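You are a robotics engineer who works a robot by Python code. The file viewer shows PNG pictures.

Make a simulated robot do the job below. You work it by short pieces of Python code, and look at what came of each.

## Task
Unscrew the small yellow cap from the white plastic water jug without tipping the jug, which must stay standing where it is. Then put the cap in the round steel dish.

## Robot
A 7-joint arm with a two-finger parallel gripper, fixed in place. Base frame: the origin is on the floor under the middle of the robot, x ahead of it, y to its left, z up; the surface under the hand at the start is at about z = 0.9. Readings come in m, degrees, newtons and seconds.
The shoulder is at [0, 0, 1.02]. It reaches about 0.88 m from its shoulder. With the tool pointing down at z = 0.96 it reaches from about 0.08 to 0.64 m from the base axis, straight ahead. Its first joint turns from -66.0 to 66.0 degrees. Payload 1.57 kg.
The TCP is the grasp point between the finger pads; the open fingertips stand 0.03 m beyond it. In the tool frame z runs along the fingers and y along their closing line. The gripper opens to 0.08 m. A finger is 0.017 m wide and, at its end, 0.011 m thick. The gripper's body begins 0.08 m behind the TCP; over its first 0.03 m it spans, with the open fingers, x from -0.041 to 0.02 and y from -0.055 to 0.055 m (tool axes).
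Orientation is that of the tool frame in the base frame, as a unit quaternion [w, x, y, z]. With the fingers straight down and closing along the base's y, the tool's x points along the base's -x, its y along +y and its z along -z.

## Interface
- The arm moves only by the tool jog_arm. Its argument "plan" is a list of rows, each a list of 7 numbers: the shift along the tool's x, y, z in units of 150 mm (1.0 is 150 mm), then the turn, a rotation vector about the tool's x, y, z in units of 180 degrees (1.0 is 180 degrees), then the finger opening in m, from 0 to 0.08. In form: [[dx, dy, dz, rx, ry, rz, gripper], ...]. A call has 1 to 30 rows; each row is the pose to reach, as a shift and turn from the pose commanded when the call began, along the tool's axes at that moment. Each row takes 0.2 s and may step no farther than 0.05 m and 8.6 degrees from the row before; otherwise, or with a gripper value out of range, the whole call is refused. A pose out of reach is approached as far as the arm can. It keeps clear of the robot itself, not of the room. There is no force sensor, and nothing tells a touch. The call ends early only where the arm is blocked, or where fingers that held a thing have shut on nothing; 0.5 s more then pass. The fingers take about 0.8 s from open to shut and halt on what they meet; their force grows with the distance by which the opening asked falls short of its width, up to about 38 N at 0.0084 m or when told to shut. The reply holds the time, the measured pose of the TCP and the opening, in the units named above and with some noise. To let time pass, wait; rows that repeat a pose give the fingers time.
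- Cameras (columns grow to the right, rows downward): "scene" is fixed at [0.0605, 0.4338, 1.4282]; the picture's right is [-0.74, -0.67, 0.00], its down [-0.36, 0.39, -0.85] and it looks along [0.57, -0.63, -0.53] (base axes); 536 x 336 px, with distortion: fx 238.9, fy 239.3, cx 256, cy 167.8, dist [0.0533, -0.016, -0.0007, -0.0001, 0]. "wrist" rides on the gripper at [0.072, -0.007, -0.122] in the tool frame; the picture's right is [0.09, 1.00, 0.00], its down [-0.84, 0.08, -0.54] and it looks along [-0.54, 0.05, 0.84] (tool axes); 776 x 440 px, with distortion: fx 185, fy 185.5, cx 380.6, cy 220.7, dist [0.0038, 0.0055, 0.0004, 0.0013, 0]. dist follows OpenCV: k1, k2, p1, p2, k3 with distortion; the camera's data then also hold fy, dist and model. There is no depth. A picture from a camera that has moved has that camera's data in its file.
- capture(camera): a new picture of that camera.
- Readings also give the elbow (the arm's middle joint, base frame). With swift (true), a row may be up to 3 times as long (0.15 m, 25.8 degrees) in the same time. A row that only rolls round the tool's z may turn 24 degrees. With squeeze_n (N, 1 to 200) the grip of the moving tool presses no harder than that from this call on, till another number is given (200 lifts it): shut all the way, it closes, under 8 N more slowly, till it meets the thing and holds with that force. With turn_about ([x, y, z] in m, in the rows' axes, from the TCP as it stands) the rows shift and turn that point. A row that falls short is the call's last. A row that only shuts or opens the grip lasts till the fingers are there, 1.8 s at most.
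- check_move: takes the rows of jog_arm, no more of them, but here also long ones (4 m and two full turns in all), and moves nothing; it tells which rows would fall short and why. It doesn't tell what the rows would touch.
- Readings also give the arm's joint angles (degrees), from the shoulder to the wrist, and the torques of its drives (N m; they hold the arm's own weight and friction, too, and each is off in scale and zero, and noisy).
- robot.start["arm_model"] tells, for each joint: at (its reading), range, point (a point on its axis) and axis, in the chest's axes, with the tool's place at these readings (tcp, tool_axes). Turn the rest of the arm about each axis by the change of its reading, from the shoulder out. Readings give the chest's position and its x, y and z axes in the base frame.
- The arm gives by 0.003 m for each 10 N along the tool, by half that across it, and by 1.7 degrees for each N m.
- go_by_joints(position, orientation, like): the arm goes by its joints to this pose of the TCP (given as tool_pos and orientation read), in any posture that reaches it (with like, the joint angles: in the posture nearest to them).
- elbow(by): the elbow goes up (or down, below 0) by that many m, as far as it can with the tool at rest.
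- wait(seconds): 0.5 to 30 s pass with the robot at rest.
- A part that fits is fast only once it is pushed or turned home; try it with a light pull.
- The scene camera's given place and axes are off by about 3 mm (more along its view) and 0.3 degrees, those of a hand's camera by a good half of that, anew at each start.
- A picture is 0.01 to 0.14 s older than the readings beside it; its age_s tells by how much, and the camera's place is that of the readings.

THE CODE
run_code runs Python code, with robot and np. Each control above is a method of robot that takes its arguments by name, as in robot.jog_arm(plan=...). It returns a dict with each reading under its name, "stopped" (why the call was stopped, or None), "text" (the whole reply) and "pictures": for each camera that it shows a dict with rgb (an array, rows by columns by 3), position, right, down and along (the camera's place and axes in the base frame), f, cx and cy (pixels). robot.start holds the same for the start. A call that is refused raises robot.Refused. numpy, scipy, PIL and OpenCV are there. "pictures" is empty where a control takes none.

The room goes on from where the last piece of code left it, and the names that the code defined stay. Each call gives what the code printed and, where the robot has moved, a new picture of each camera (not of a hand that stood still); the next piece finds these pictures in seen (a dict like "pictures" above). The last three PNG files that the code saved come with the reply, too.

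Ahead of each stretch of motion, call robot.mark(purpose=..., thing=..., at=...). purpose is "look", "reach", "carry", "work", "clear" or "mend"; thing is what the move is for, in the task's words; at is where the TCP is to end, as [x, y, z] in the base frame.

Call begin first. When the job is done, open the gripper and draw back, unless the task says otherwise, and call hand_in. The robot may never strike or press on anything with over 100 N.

Request:
begin()

```text
The code runs in /workdir/runs/start0.
clock: 0.0
tool_pos: [0.299, -0.1061, 1.279]
orientation: [0.001, 0.0, 1.0, -0.001]
finger_gap: 0.0801
joint angles: [19.4, 5.1, -4.3, 72.3, 0.0, 106.8, -19.4]
joint torques: [0.75, -7.91, -5.16, -4.21, -0.05, 0.05, 0.0]
elbow: [0.0448, -0.0135, 1.3874]
chest position: [-0.0004, -0.0003, 1.0201]
chest axes: [[1.0, -0.0004, 0.0], [0.0004, 1.0, 0.0], [0.0, 0.0, 1.0]]
at 0 s; pictures: scene, wrist
```

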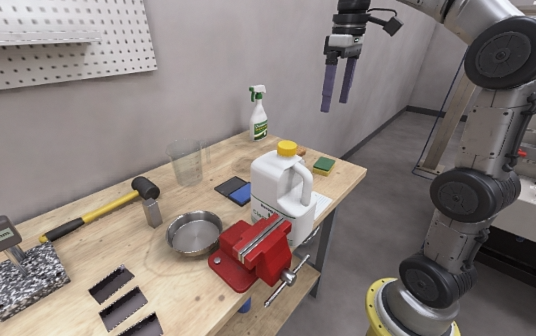

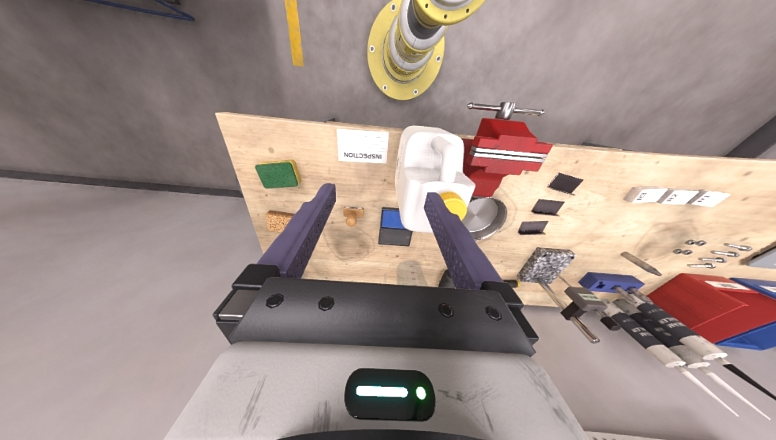

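```python
import cv2, json
from PIL import Image
s=robot.start
print(s.keys())
print(s['arm_model'])
for k,p in s['pictures'].items():
    print(k,{a:b for a,b in p.items() if a!='rgb'})
def save(img,name,box=None,sc=4):
    if box: img=img[box[1]:box[3],box[0]:box[2]]
    Image.fromarray(cv2.resize(np.ascontiguousarray(img),None,fx=sc,fy=sc,interpolation=cv2.INTER_CUBIC)).save(name)
save(s['pictures']['scene']['rgb'],'a.png',(150,110,370,320),5)
save(s['pictures']['wrist']['rgb'],'b.png',(370,90,570,260),6)
```

```text
dict_keys(['stopped', 'text', 'clock', 'tool_pos', 'orientation', 'finger_gap', 'joint angles', 'joint torques', 'elbow', 'chest position', 'chest axes', 'pictures', 'arm_model'])
{'at': [19.38, 5.11, -4.3, 72.32, -0.04, 106.82, -19.37], 'range': [[-64.0, 64.0], [-84.0, 118.0], [-26.0, 95.0], [2.0, 147.0], [-164.0, 164.0], [-115.0, 115.0], [-172.0, 172.0]], 'point': [[0.0, 0.0, -0.118], [0.0, 0.0, 0.0], [0.0155, -0.0055, 0.1841], [0.045, -0.0158, 0.3684], [0.1211, -0.0426, 0.4228], [0.2994, -0.1053, 0.4801], [0.2994, -0.1053, 0.4141]], 'axis': [[0.0, 0.0, -1.0], [0.3318, 0.9434, 0.0], [0.3318, 0.9434, 0.0], [0.3318, 0.9434, 0.0], [0.9028, -0.3175, 0.2902], [0.332, 0.9433, -0.0007], [0.0006, -0.0009, -1.0]], 'slides': [False, False, False, False, False, False, False], 'tcp': [0.2995, -0.1055, 0.2591], 'tool_axes': [[-1.0, 0.0003, -0.0006], [0.0003, 1.0, -0.0009], [0.0006, -0.0009, -1.0]]}
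scene {'position': array([0.0605, 0.4338, 1.4282]), 'right': array([-0.739 , -0.6737,  0.    ]), 'down': array([-0.3586,  0.3933, -0.8466]), 'along': array([ 0.5704, -0.6256, -0.5322]), 'f': 238.9, 'cx': 256.0, 'cy': 167.8, 'fy': 239.3, 'dist': array([ 0.0533, -0.016 , -0.0007, -0.0001,  0.    ]), 'model': 'radial', 'age_s': 0.028}
wrist {'position': array([ 0.2265, -0.1121,  1.4023]), 'right': array([-0.0927,  0.9957,  0.0011]), 'down': array([0.8371, 0.0773, 0.5416]), 'along': array([ 0.5392,  0.0511, -0.8406]), 'f': 185.0, 'cx': 380.6, 'cy': 220.7, 'fy': 185.5, 'dist': array([0.0038, 0.0055, 0.0004, 0.0013, 0.    ]), 'model': 'radial', 'age_s': 0.029}
at 0 s; pictures: a.png, b.png
```

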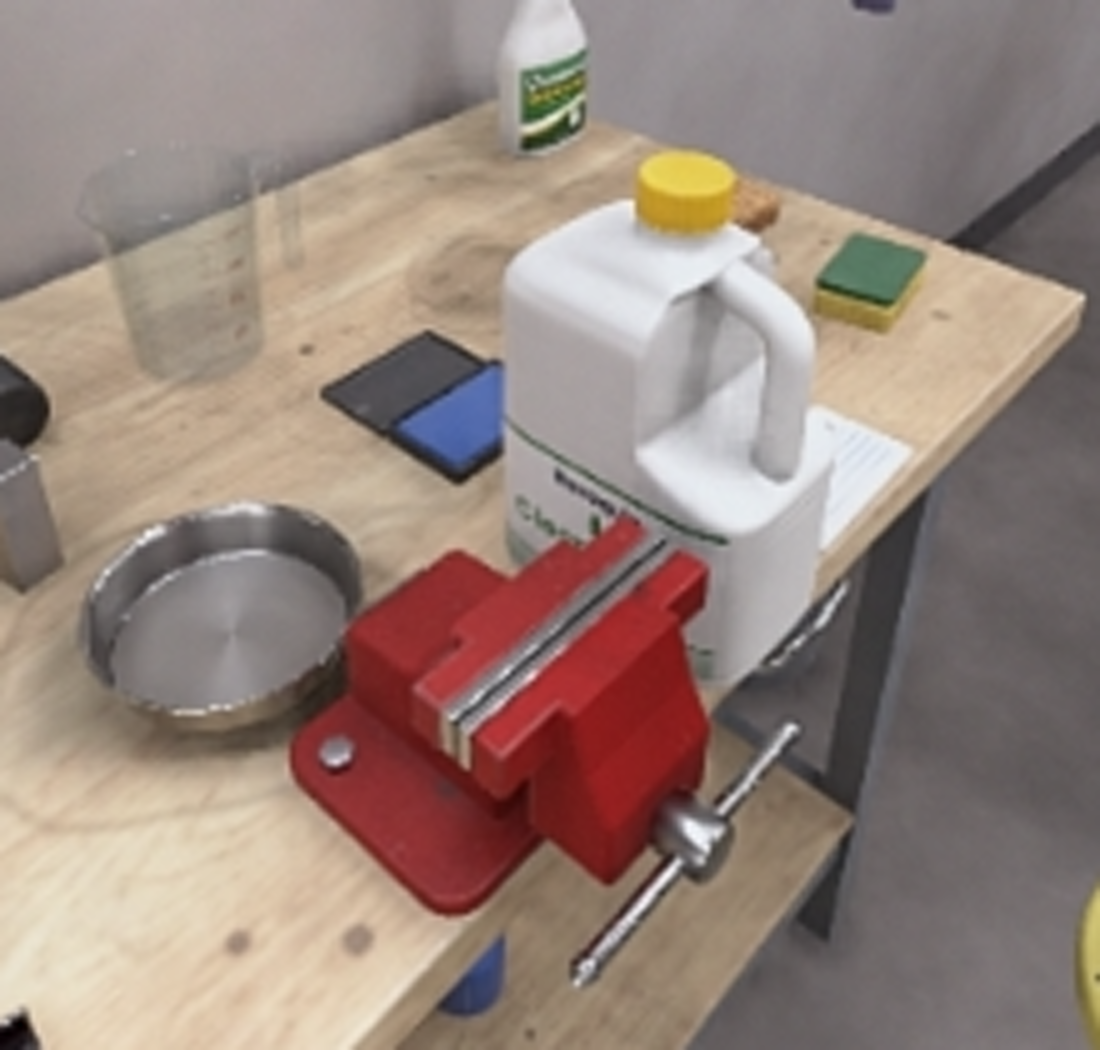

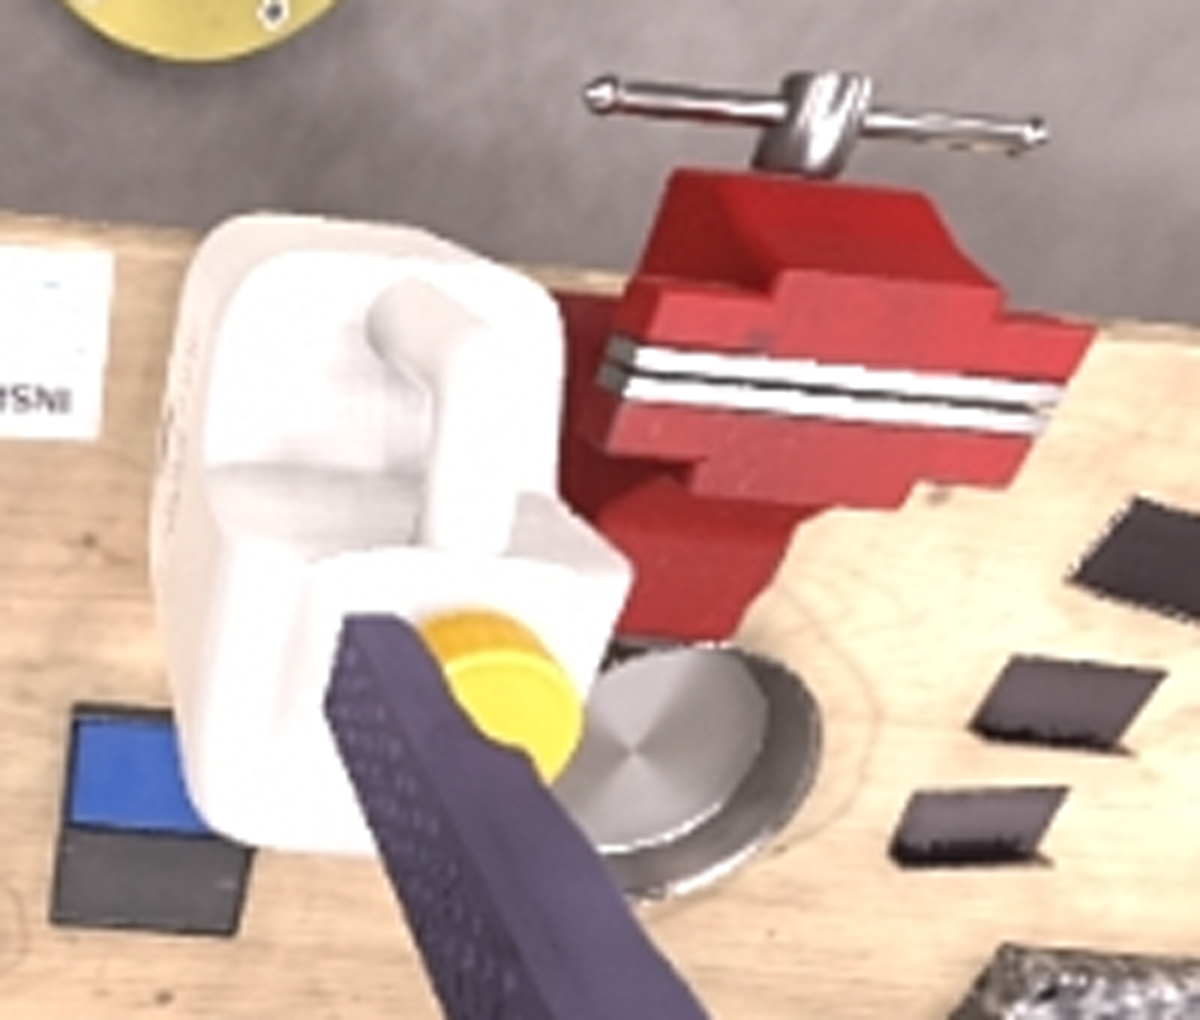

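```python
from scipy.spatial.transform import Rotation as R
from scipy.optimize import least_squares
def K(p): return np.array([[p['f'],0,p['cx']],[0,p['fy'],p['cy']],[0,0,1.]])
def Rm(p): return np.array([p['right'],p['down'],p['along']])
def ray(p,uv):
    x=cv2.undistortPoints(np.array([[uv]],float),K(p),np.array(p['dist']))[0,0]
    d=Rm(p).T@np.array([x[0],x[1],1]); return d/np.linalg.norm(d)
def proj(p,X):
    X=np.atleast_2d(X).astype(float)
    Xc=(X-p['position'])@Rm(p).T
    return cv2.projectPoints(Xc,np.zeros(3),np.zeros(3),K(p),np.array(p['dist']))[0][:,0]
def onz(p,uv,z):
    d=ray(p,uv); return p['position']+d*(z-p['position'][2])/d[2]
def tri(obs):
    A=np.zeros((3,3));b=np.zeros(3)
    for p,uv in obs:
        d=ray(p,uv);M=np.eye(3)-np.outer(d,d);A+=M;b+=M@p['position']
    X=np.linalg.solve(A,b)
    return X,[np.round(proj(p,X)[0]-uv,1) for p,uv in obs]
S0=s['pictures']['scene'];W0=s['pictures']['wrist']
fs=lambda x,y:(150+(x+.5)/5-.5,110+(y+.5)/5-.5)
fw=lambda x,y:(370+(x+.5)/6-.5,90+(y+.5)/6-.5)
np.set_printoptions(precision=4,suppress=True)
print('cap top',tri([(S0,fs(686,175)),(W0,fw(505,725))]))
print('dish centre',tri([(S0,fs(232,635)),(W0,fw(635,755))]))
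print('table corner',tri([(S0,fs(1083,293)),(W0,(216,113))]))
print('vise jaw -y',tri([(S0,fs(665,540)),(W0,fw(630,370))]))
print('vise jaw +y',tri([(S0,fs(452,722)),(W0,fw(1058,410))]))
print('paper',tri([(S0,fs(912,450)),(W0,(337,129))]))
save(S0['rgb'],'a.png',(265,130,310,170),20)
save(W0['rgb'],'b.png',(425,180,480,235),16)
```

```text
cap top (array([0.3498, 0.0058, 1.1707]), [array([0.5, 0.5]), array([0.2, 1.2])])
dish centre (array([0.4927, 0.2051, 0.9155]), [array([-0., -0.]), array([-0., -0.])])
table corner (array([ 0.2891, -0.4927,  0.8986]), [array([0.6, 0.1]), array([0.7, 1.1])])
vise jaw -y (array([0.2943, 0.0801, 1.0235]), [array([0.9, 0.5]), array([0.1, 1.4])])
vise jaw +y (array([0.2938, 0.2222, 1.0268]), [array([1. , 0.7]), array([0. , 1.3])])
paper (array([ 0.2955, -0.2121,  0.8998]), [array([0.7, 0.2]), array([0.3, 1. ])])
at 0 s; pictures: a.png, b.png
```

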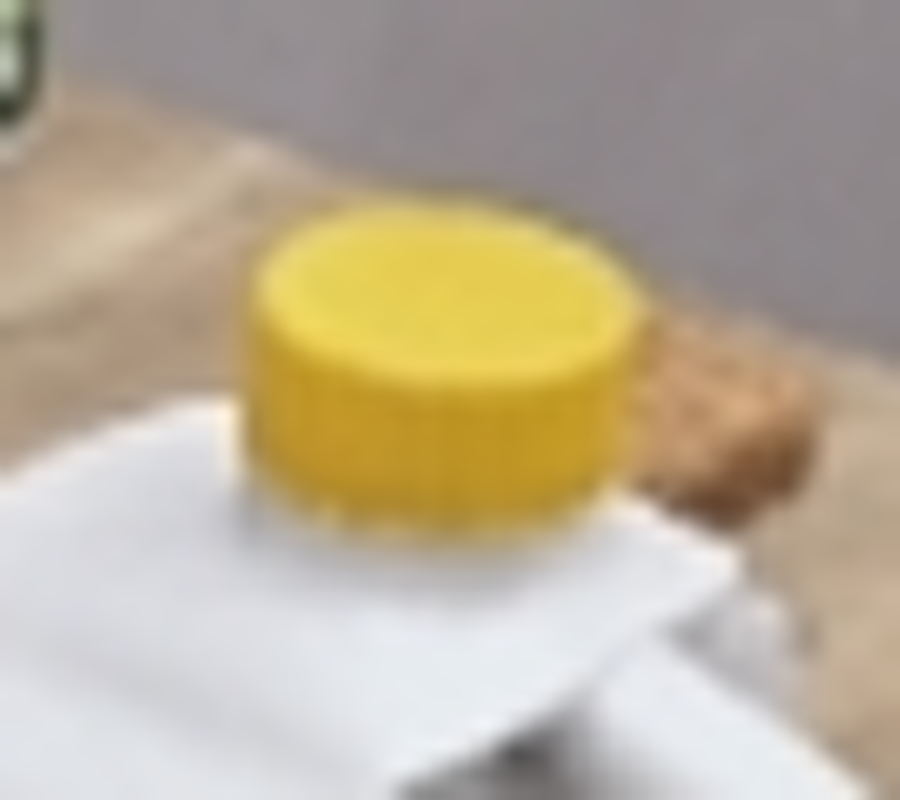

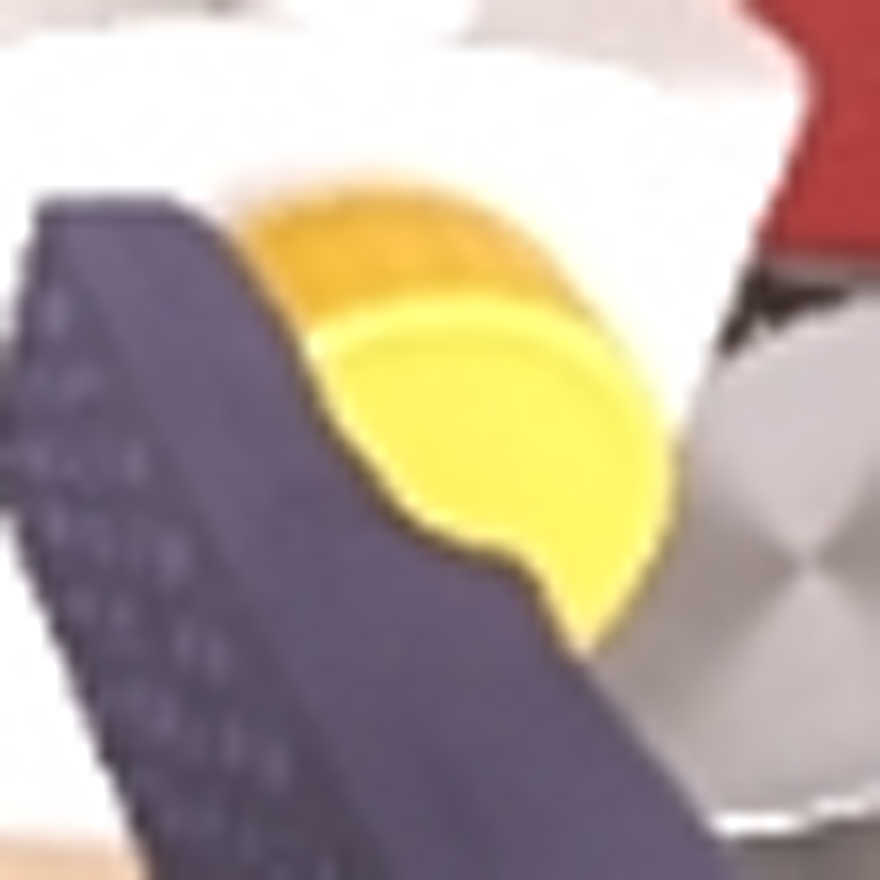

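```python
def avg(cam,n=8):
    rs=[robot.capture(camera=cam) for _ in range(n)]
    ps=[r['pictures'][cam] for r in rs]
    p=dict(ps[0]); p['rgbf']=np.mean([q['rgb'].astype(float) for q in ps],0); p['rgb']=np.clip(p['rgbf']+.5,0,255).astype(np.uint8)
    for k in('position','right','down','along'): p[k]=np.mean([q[k] for q in ps],0)
    p['rs']=rs
    return p
S0=avg('scene');W0=avg('wrist')
print(W0['rs'][0]['text']);print(W0['rs'][1]['text'])
print(W0['position'],W0['right'],W0['along'])
from scipy.ndimage import map_coordinates
def circ(c,r,n=90):
    a=np.linspace(0,2*np.pi,n,endpoint=False); return np.c_[c[0]+r*np.cos(a),c[1]+r*np.sin(a),np.full(n,c[2])]
def over(p,name,box,sc,curves=(),pts=()):
    img=p['rgb'][box[1]:box[3],box[0]:box[2]]
    im=cv2.resize(np.ascontiguousarray(img),None,fx=sc,fy=sc,interpolation=cv2.INTER_CUBIC)
    for C in curves:
        uv=(proj(p,C)-np.array(box[:2])+.5)*sc-.5
        for q in uv: cv2.circle(im,(int(round(q[0])),int(round(q[1]))),1,(255,0,255),-1)
    for X in pts:
        q=((proj(p,X)-np.array(box[:2])+.5)*sc-.5)[0]
        cv2.circle(im,(int(round(q[0])),int(round(q[1]))),3,(0,255,0),-1)
    Image.fromarray(im).save(name)
c=np.array([0.3498,0.0058,1.1707])
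cv=[circ(c,.0235),circ(c-[0,0,.021],.0235)]
over(S0,'a.png',(265,130,310,170),20,cv)
over(W0,'b.png',(425,180,480,235),16,cv)
d=np.array([0.4927,0.2051,0.94])
over(S0,'c.png',(155,195,240,270),12,[circ(d,.07)])
```

```text
taken
taken
[ 0.2265 -0.1121  1.4023] [-0.0927  0.9957  0.0011] [ 0.5392  0.0511 -0.8406]
at 0 s; pictures: a.png, b.png, c.png
```

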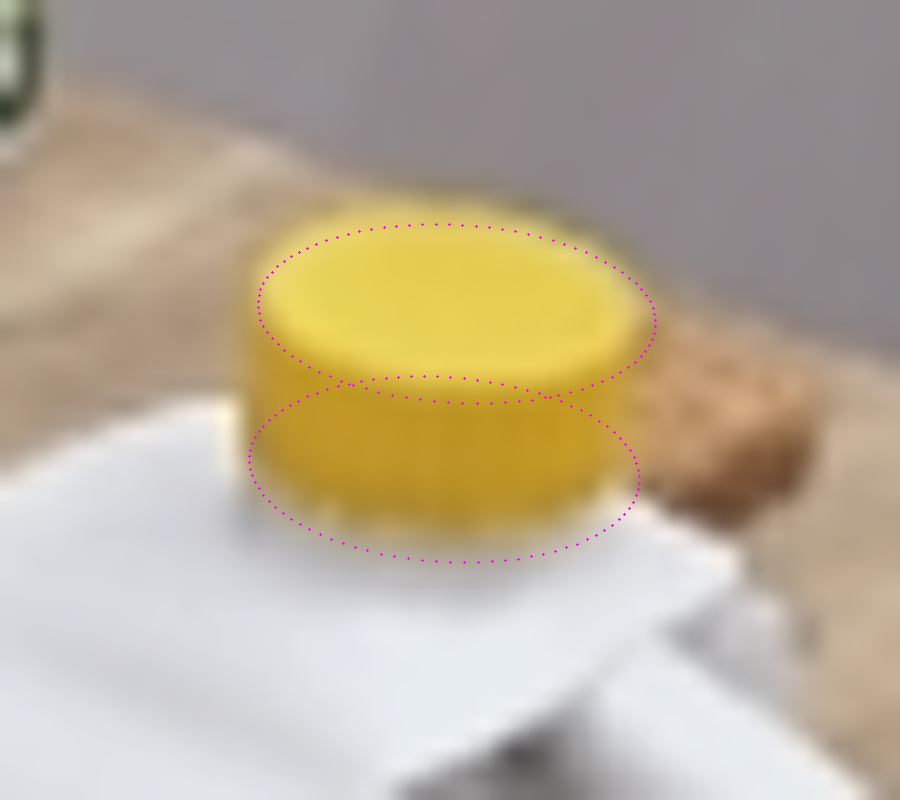

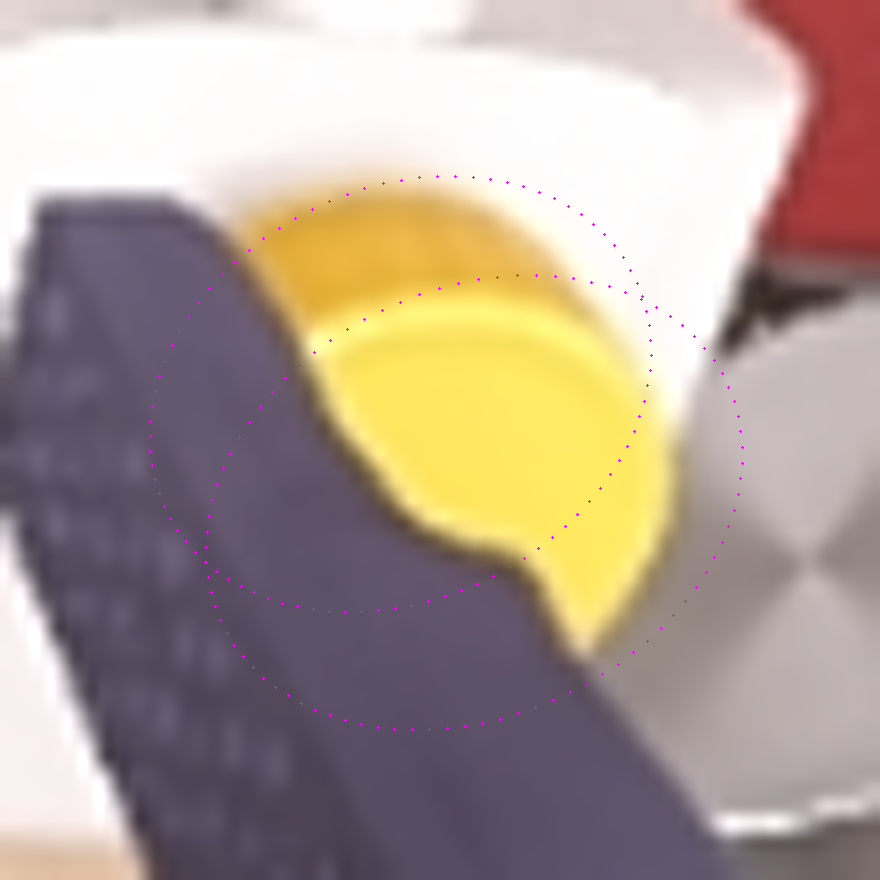

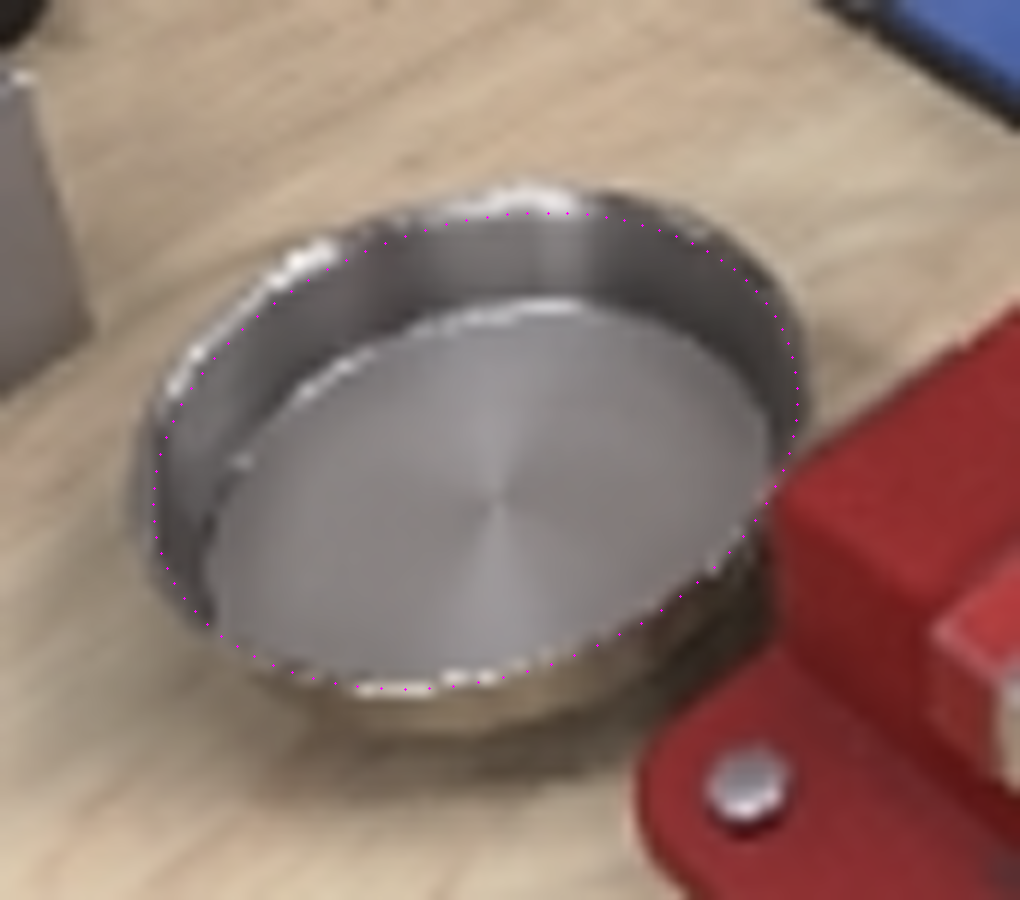

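```python
def zf(box,sc): return lambda x,y:(box[0]+(x+.5)/sc-.5,box[1]+(y+.5)/sc-.5)
f1=zf((265,130),20);f2=zf((425,180),16)
topS=[f1(*q) for q in [(250,285),(300,220),(400,197),(500,203),(600,245),(645,305),(600,360),(480,386),(380,375),(290,335)]]
botS=[f1(*q) for q in [(270,485),(350,522),(450,540),(540,525),(600,490)]]
topW=[f2(*q) for q in [(310,335),(380,305),(460,293),(540,305),(610,350),(660,420),(675,490),(655,565),(600,645)]]
botW=[f2(*q) for q in [(240,222),(310,192),(390,183),(460,197),(530,243)]]
def cres(p,uvs,c,r):
    C=proj(p,circ(c,r,720)); out=[]
    cc=C.mean(0)
    for uv in uvs:
        dd=np.linalg.norm(C-uv,axis=1);i=dd.argmin()
        t=C[(i+1)%720]-C[i-1];n=np.array([t[1],-t[0]]);n/=np.linalg.norm(n)
        out.append((np.array(uv)-C[i])@n)
    return out
def F(x):
    c=x[:3];r=x[3];h=x[4]
    return cres(S0,topS,c,r)+cres(S0,botS,c-[0,0,h],r)+cres(W0,topW,c,r)+cres(W0,botW,c-[0,0,h],r)
o=least_squares(F,[.35,.003,1.172,.023,.02],x_scale=.001,diff_step=1e-4);print(o.x,np.round(o.fun,1))

Rdown=R.from_quat([0,1,0,0])
def Rt(roll): return Rdown*R.from_rotvec([0,0,np.radians(roll)])
def qR(q): return R.from_quat([q[1],q[2],q[3],q[0]])
cmd={'p':np.array([0.2992,-0.1058,1.2791]),'roll':0.}
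def rows(path):
    Ri=Rt(cmd['roll']).inv()
    return [list(Ri.apply(np.array(p)-cmd['p'])/.15)+[0,0,(ro-cmd['roll'])/180,g] for p,ro,g in path]
r=robot.check_move(plan=rows([([.35,.003,1.23],80,.08),([.35,.003,1.23],165,.08),([.35,.003,1.183],165,.08),([.35,.003,1.183],0,.08),([.35,.003,1.183],-168,.08),([.35,.003,1.23],-168,.08),([.493,.205,1.2],-100,.08),([.493,.205,.94],-100,.08)]));print(r['text'])
```

```text
[0.3533 0.0002 1.1703 0.0244 0.0211] [-0.3 -0.4 -0.3 -0.1  0.6  1.   0.2 -0.1 -0.2 -0.  -0.1  0.2  0.1  0.5
  1.2  0.5  0.1 -0.1 -0.2  0.2  0.2 -0.   0.1  0.3 -0.3 -0.6 -0.7 -0.6
 -0.2]
would fall short: row 7 (row 7: joint 6 at its end (1 is at the shoulder); short by 0.014 m and 4.0 degrees; another posture of the arm reaches the last pose)
at 0 s; pictures: scene, wrist
```

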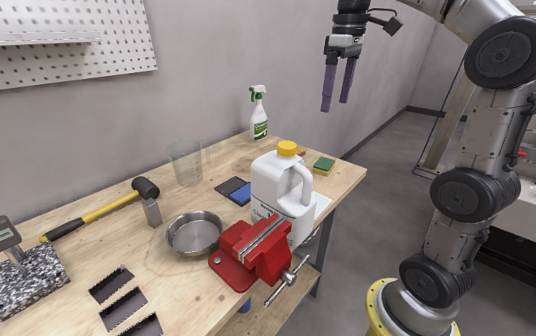

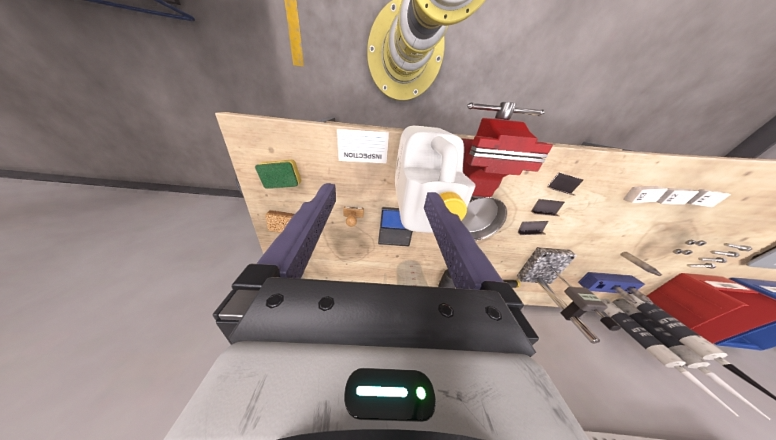

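```python
log=[]
def go(path,**kw):
    r=robot.jog_arm(plan=[[float(v) for v in row] for row in rows(path)],**kw)
    cmd['p']=np.array(path[-1][0],float);cmd['roll']=float(path[-1][1])
    log.append(r);print(r['text']);print('cmd',cmd,'rot err',np.degrees((qR(r['orientation'])*Rt(cmd['roll']).inv()).as_rotvec()))
    return r
def line(p,roll,g,n):
    p=np.array(p,float)
    return [(cmd['p']+(p-cmd['p'])*t,cmd['roll']+(roll-cmd['roll'])*t,g) for t in np.linspace(0,1,n+1)[1:]]
robot.mark(purpose='reach',thing='small yellow cap',at=[0.353,0.0,1.183])
r=go(line([.353,0.0005,1.215],165,.08,20))
W1=avg('wrist');S1=avg('scene')
c=o.x[:3];cv=[circ(c,.024),circ(c-[0,0,.021],.024)]
u=proj(W1,c)[0].astype(int);print(u)
b1=(u[0]-70,u[1]-45,u[0]+70,u[1]+45)
over(W1,'a.png',b1,10,cv)
over(S1,'b.png',(240,80,340,180),10,cv)
```

```text
clock: 4.5
tool_pos: [0.3525, 0.0015, 1.2138]
orientation: [0.002, 0.991, 0.13, 0.0]
finger_gap: 0.0801
joint angles: [-0.4, 4.7, 2.1, 78.8, -0.2, 94.4, 165.3]
joint torques: [1.15, -9.59, -5.6, -4.44, -0.03, -0.07, 0.05]
elbow: [0.0619, 0.0003, 1.3836]
joints allow a turn about the tool's z of: [0.0, -330.0]
chest position: [-0.0004, -0.0003, 1.0201]
chest axes: [[1.0, 0.0, 0.0], [0.0, 1.0, 0.0], [0.0, 0.0, 1.0]]
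cmd {'p': array([0.353 , 0.0005, 1.215 ]), 'roll': 165.0} rot err [-0.2273 -0.0299 -0.0532]
[382 189]
at 4 s; pictures: scene, wrist, a.png, b.png
```

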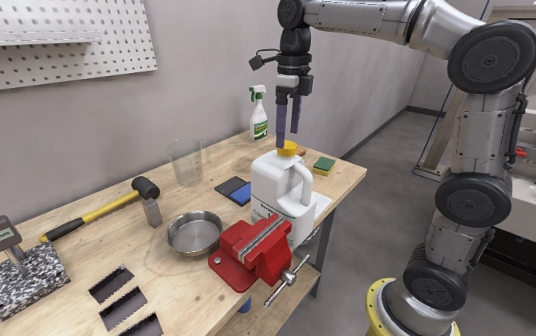

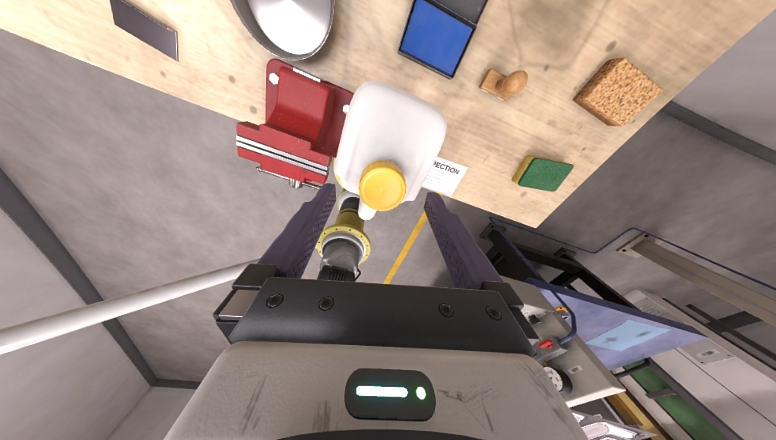

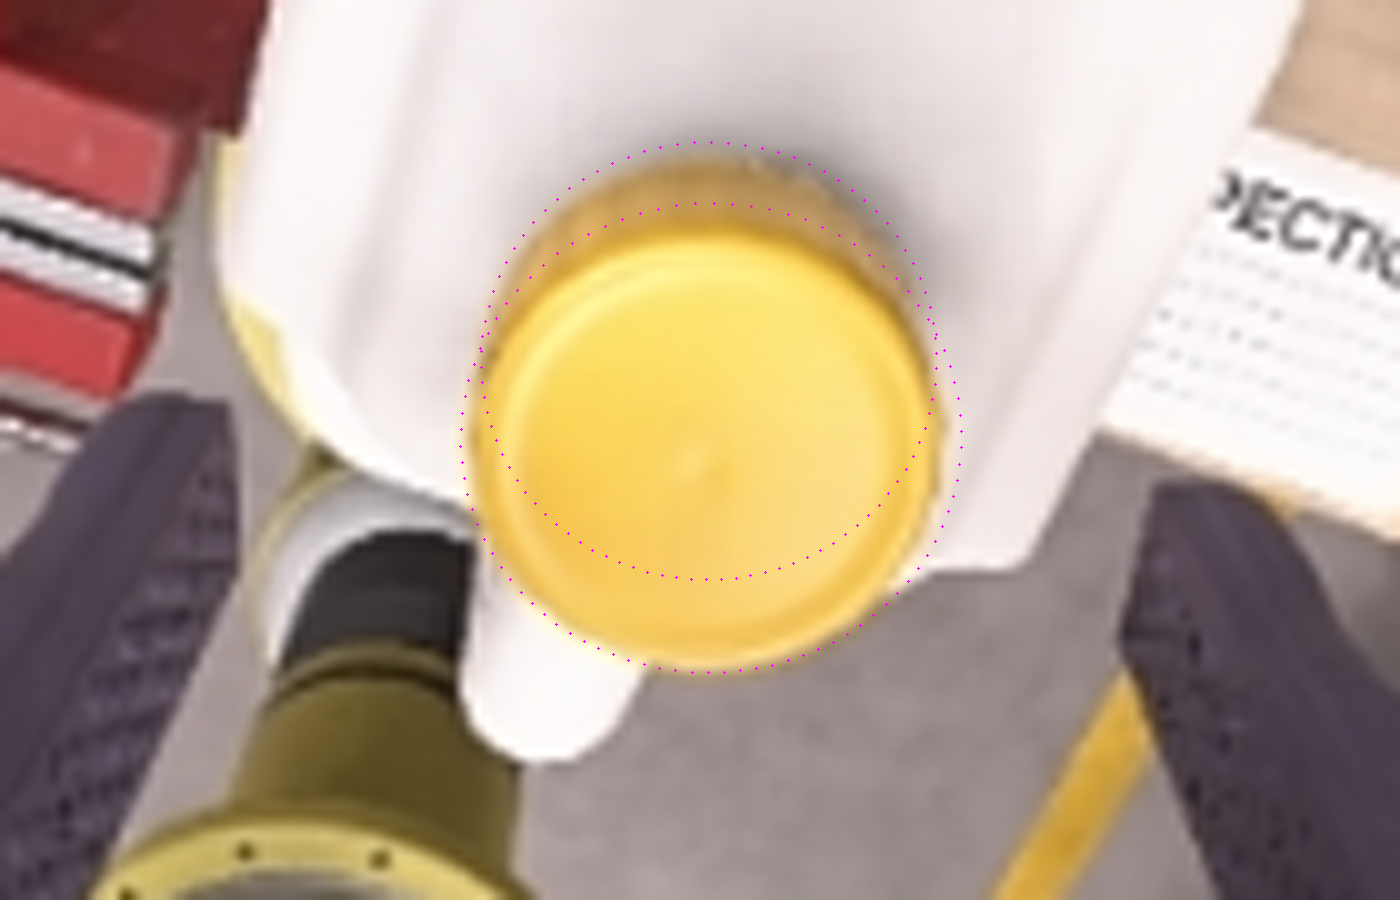

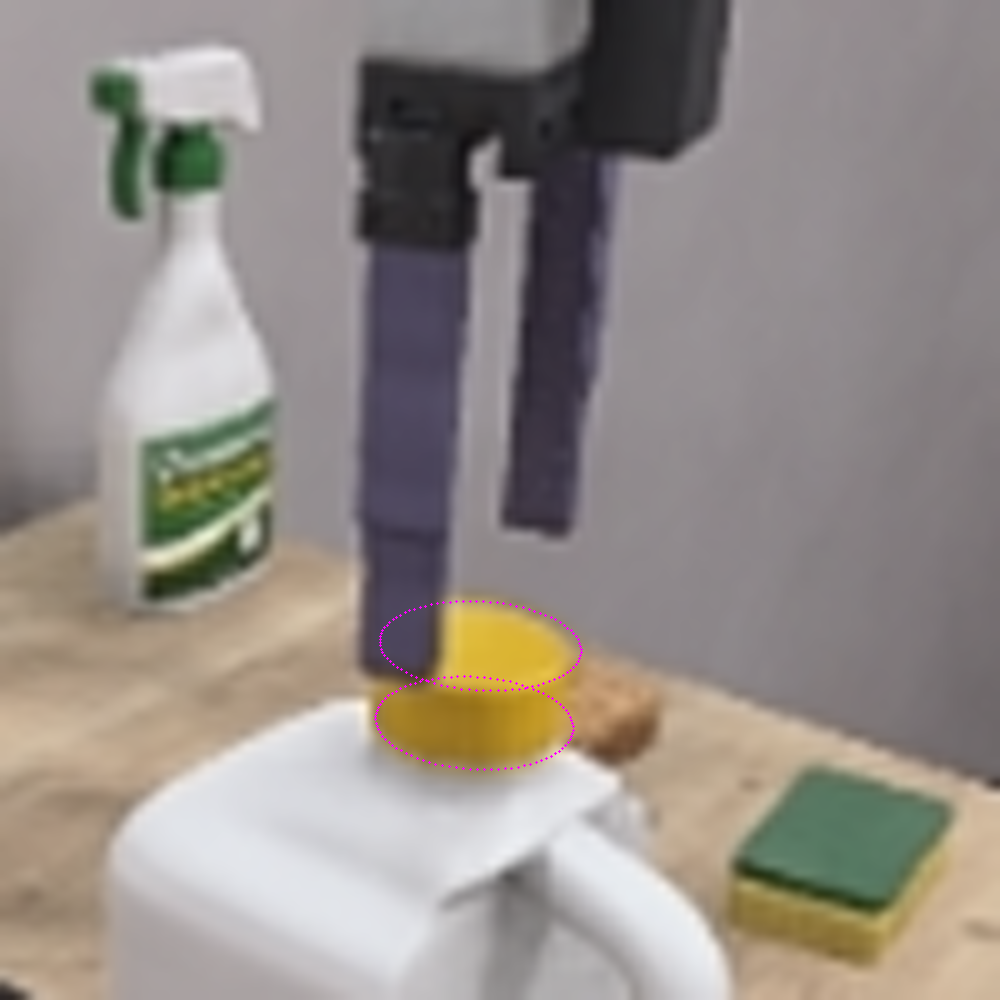

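```python
def toolpose(r): return np.array(r['tool_pos']),qR(r['orientation'])
print(W1['rs'][0].keys())
P0,Q0=toolpose(s);P1,Q1=toolpose(log[-1])
for W,P,Q in((W0,P0,Q0),(W1,P1,Q1)):
    print(Q.inv().apply(W['position']-P),Q.inv().apply(Rm(W)).ravel())
tips=np.array([[sx*.0085,sy*yy,.03] for sx in(-1,1) for sy in(-1,1) for yy in(.04,.051)])
T1=P1+Q1.apply(tips);T0=P0+Q0.apply(tips)
over(W1,'a.png',b1,10,pts=T1)
over(S1,'b.png',(265,115,315,165),20,pts=T1)
over(S0,'c.png',(310,80,360,125),20,pts=T0)
```

```text
dict_keys(['stopped', 'text', 'taken', 'pictures'])
[ 0.0723 -0.0062 -0.1234] [ 0.0927  0.9957 -0.0033 -0.8382  0.0762 -0.5401 -0.5375  0.0528  0.8416]
[ 0.0708 -0.0069 -0.1225] [ 0.0934  0.9957  0.0018 -0.8368  0.0794 -0.5417 -0.5394  0.0491  0.8406]
at 4 s; pictures: a.png, b.png, c.png
```

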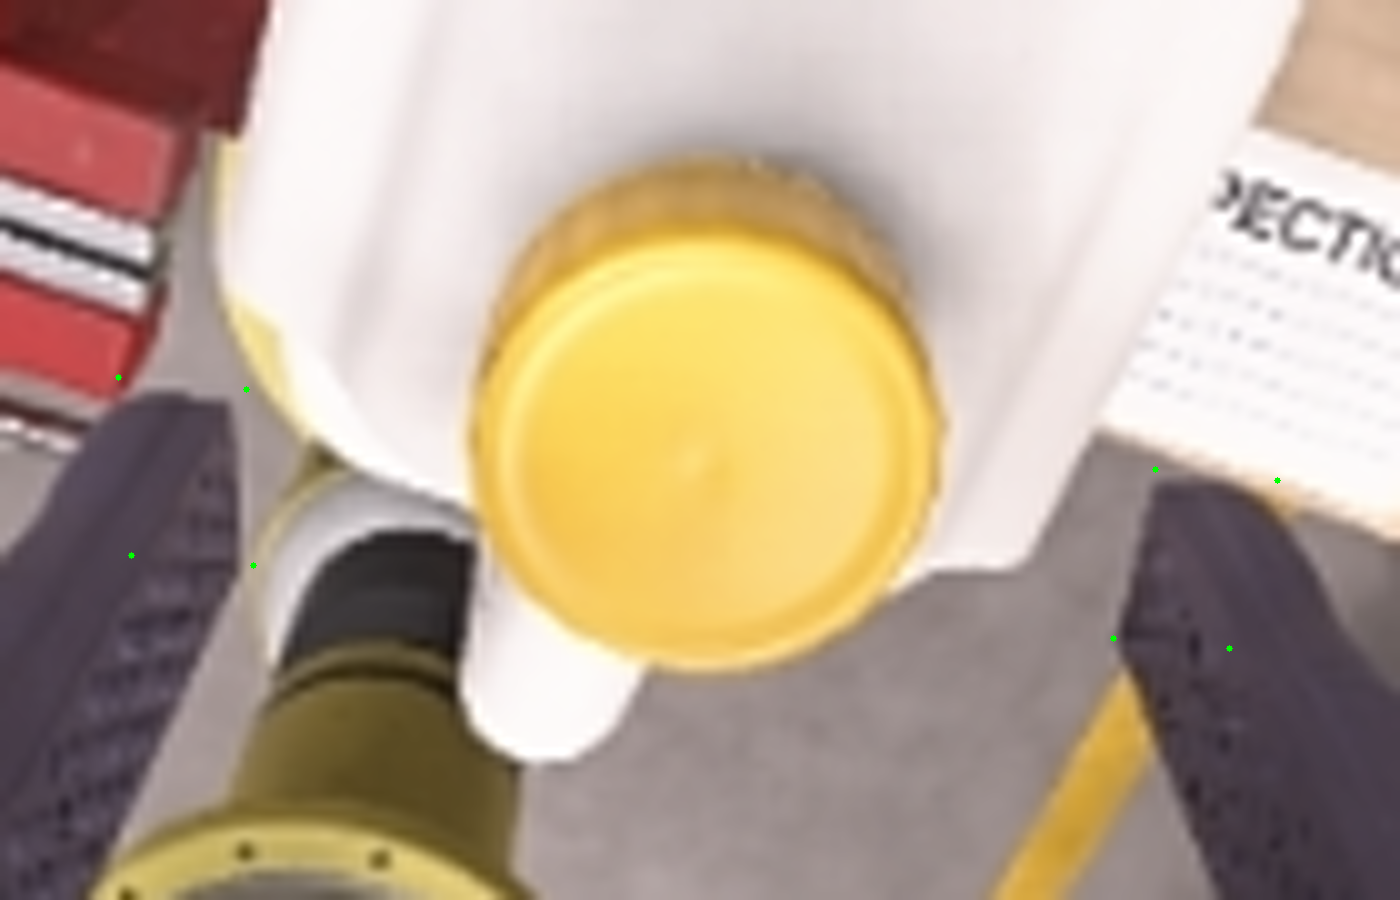

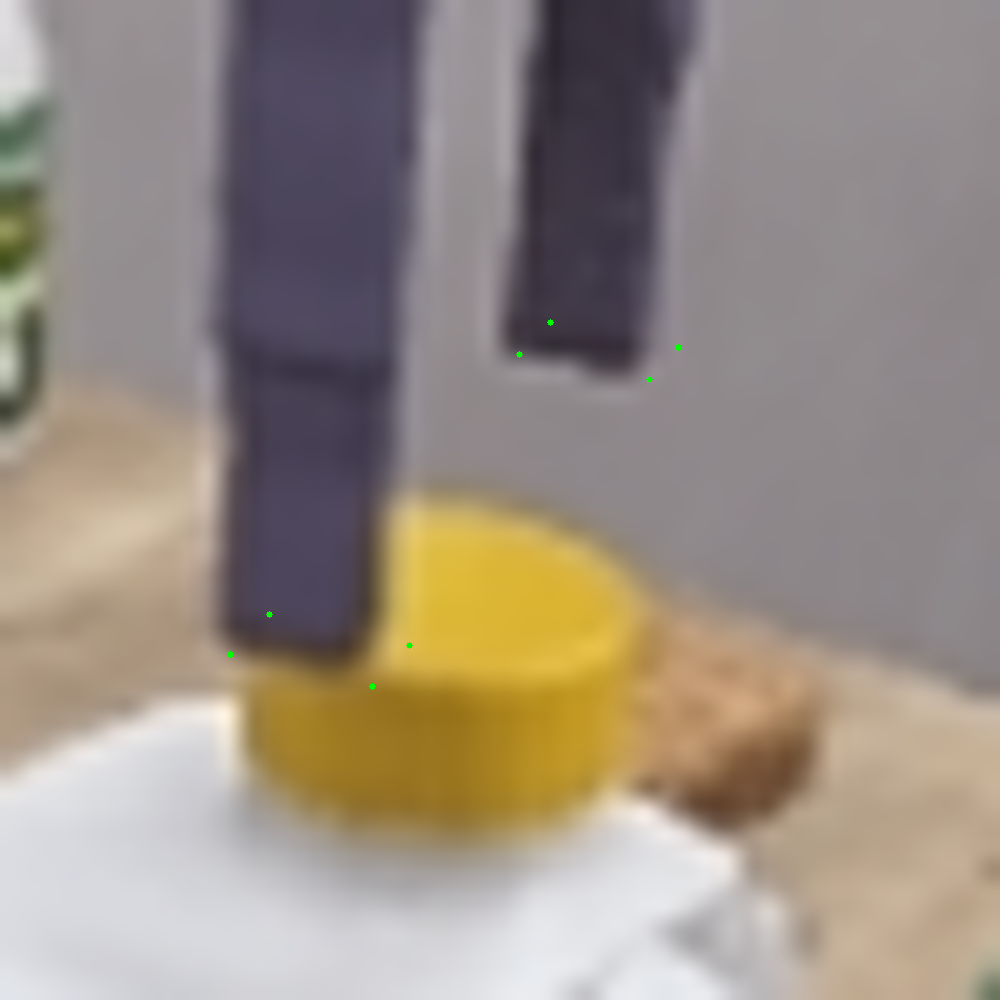

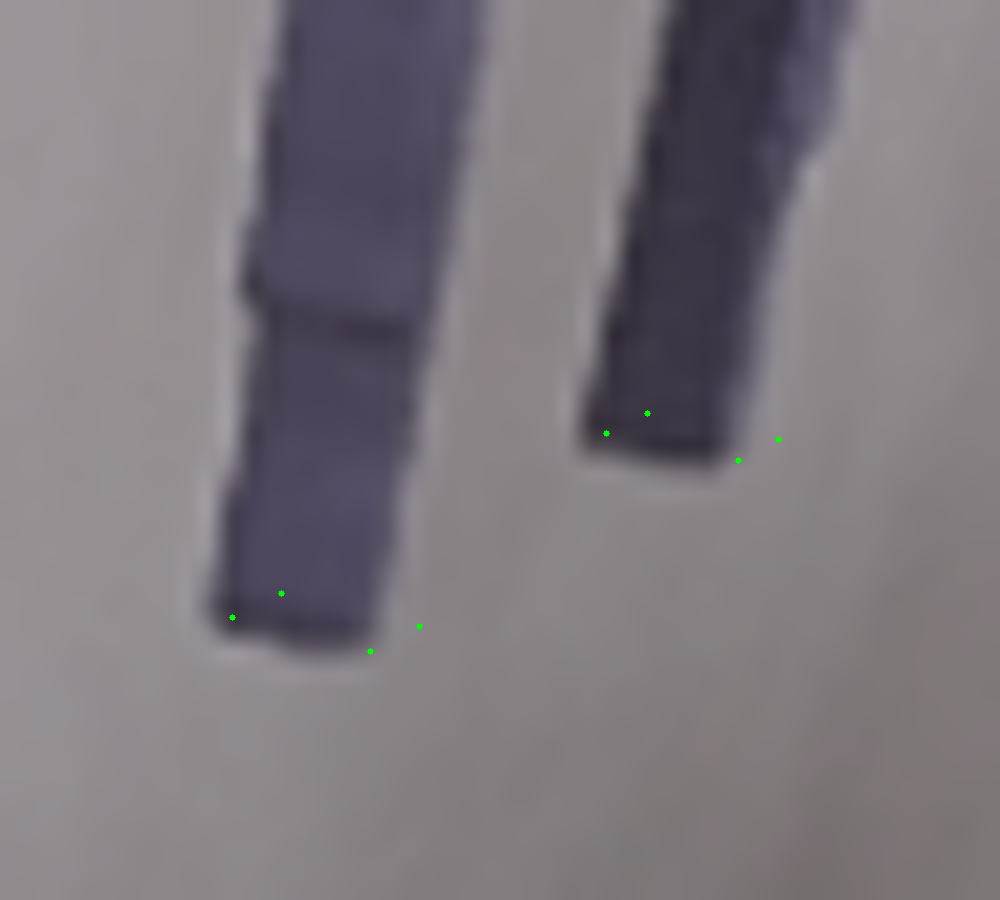

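```python
save(W1['rgb'],'a.png',(380,0,680,240),5)
save(W0['rgb'],'b.png',(200,100,430,260),6)
save(W1['rgb'],'c.png',(210,0,400,200),6)
```

```text
at 4 s; pictures: a.png, b.png, c.png
```

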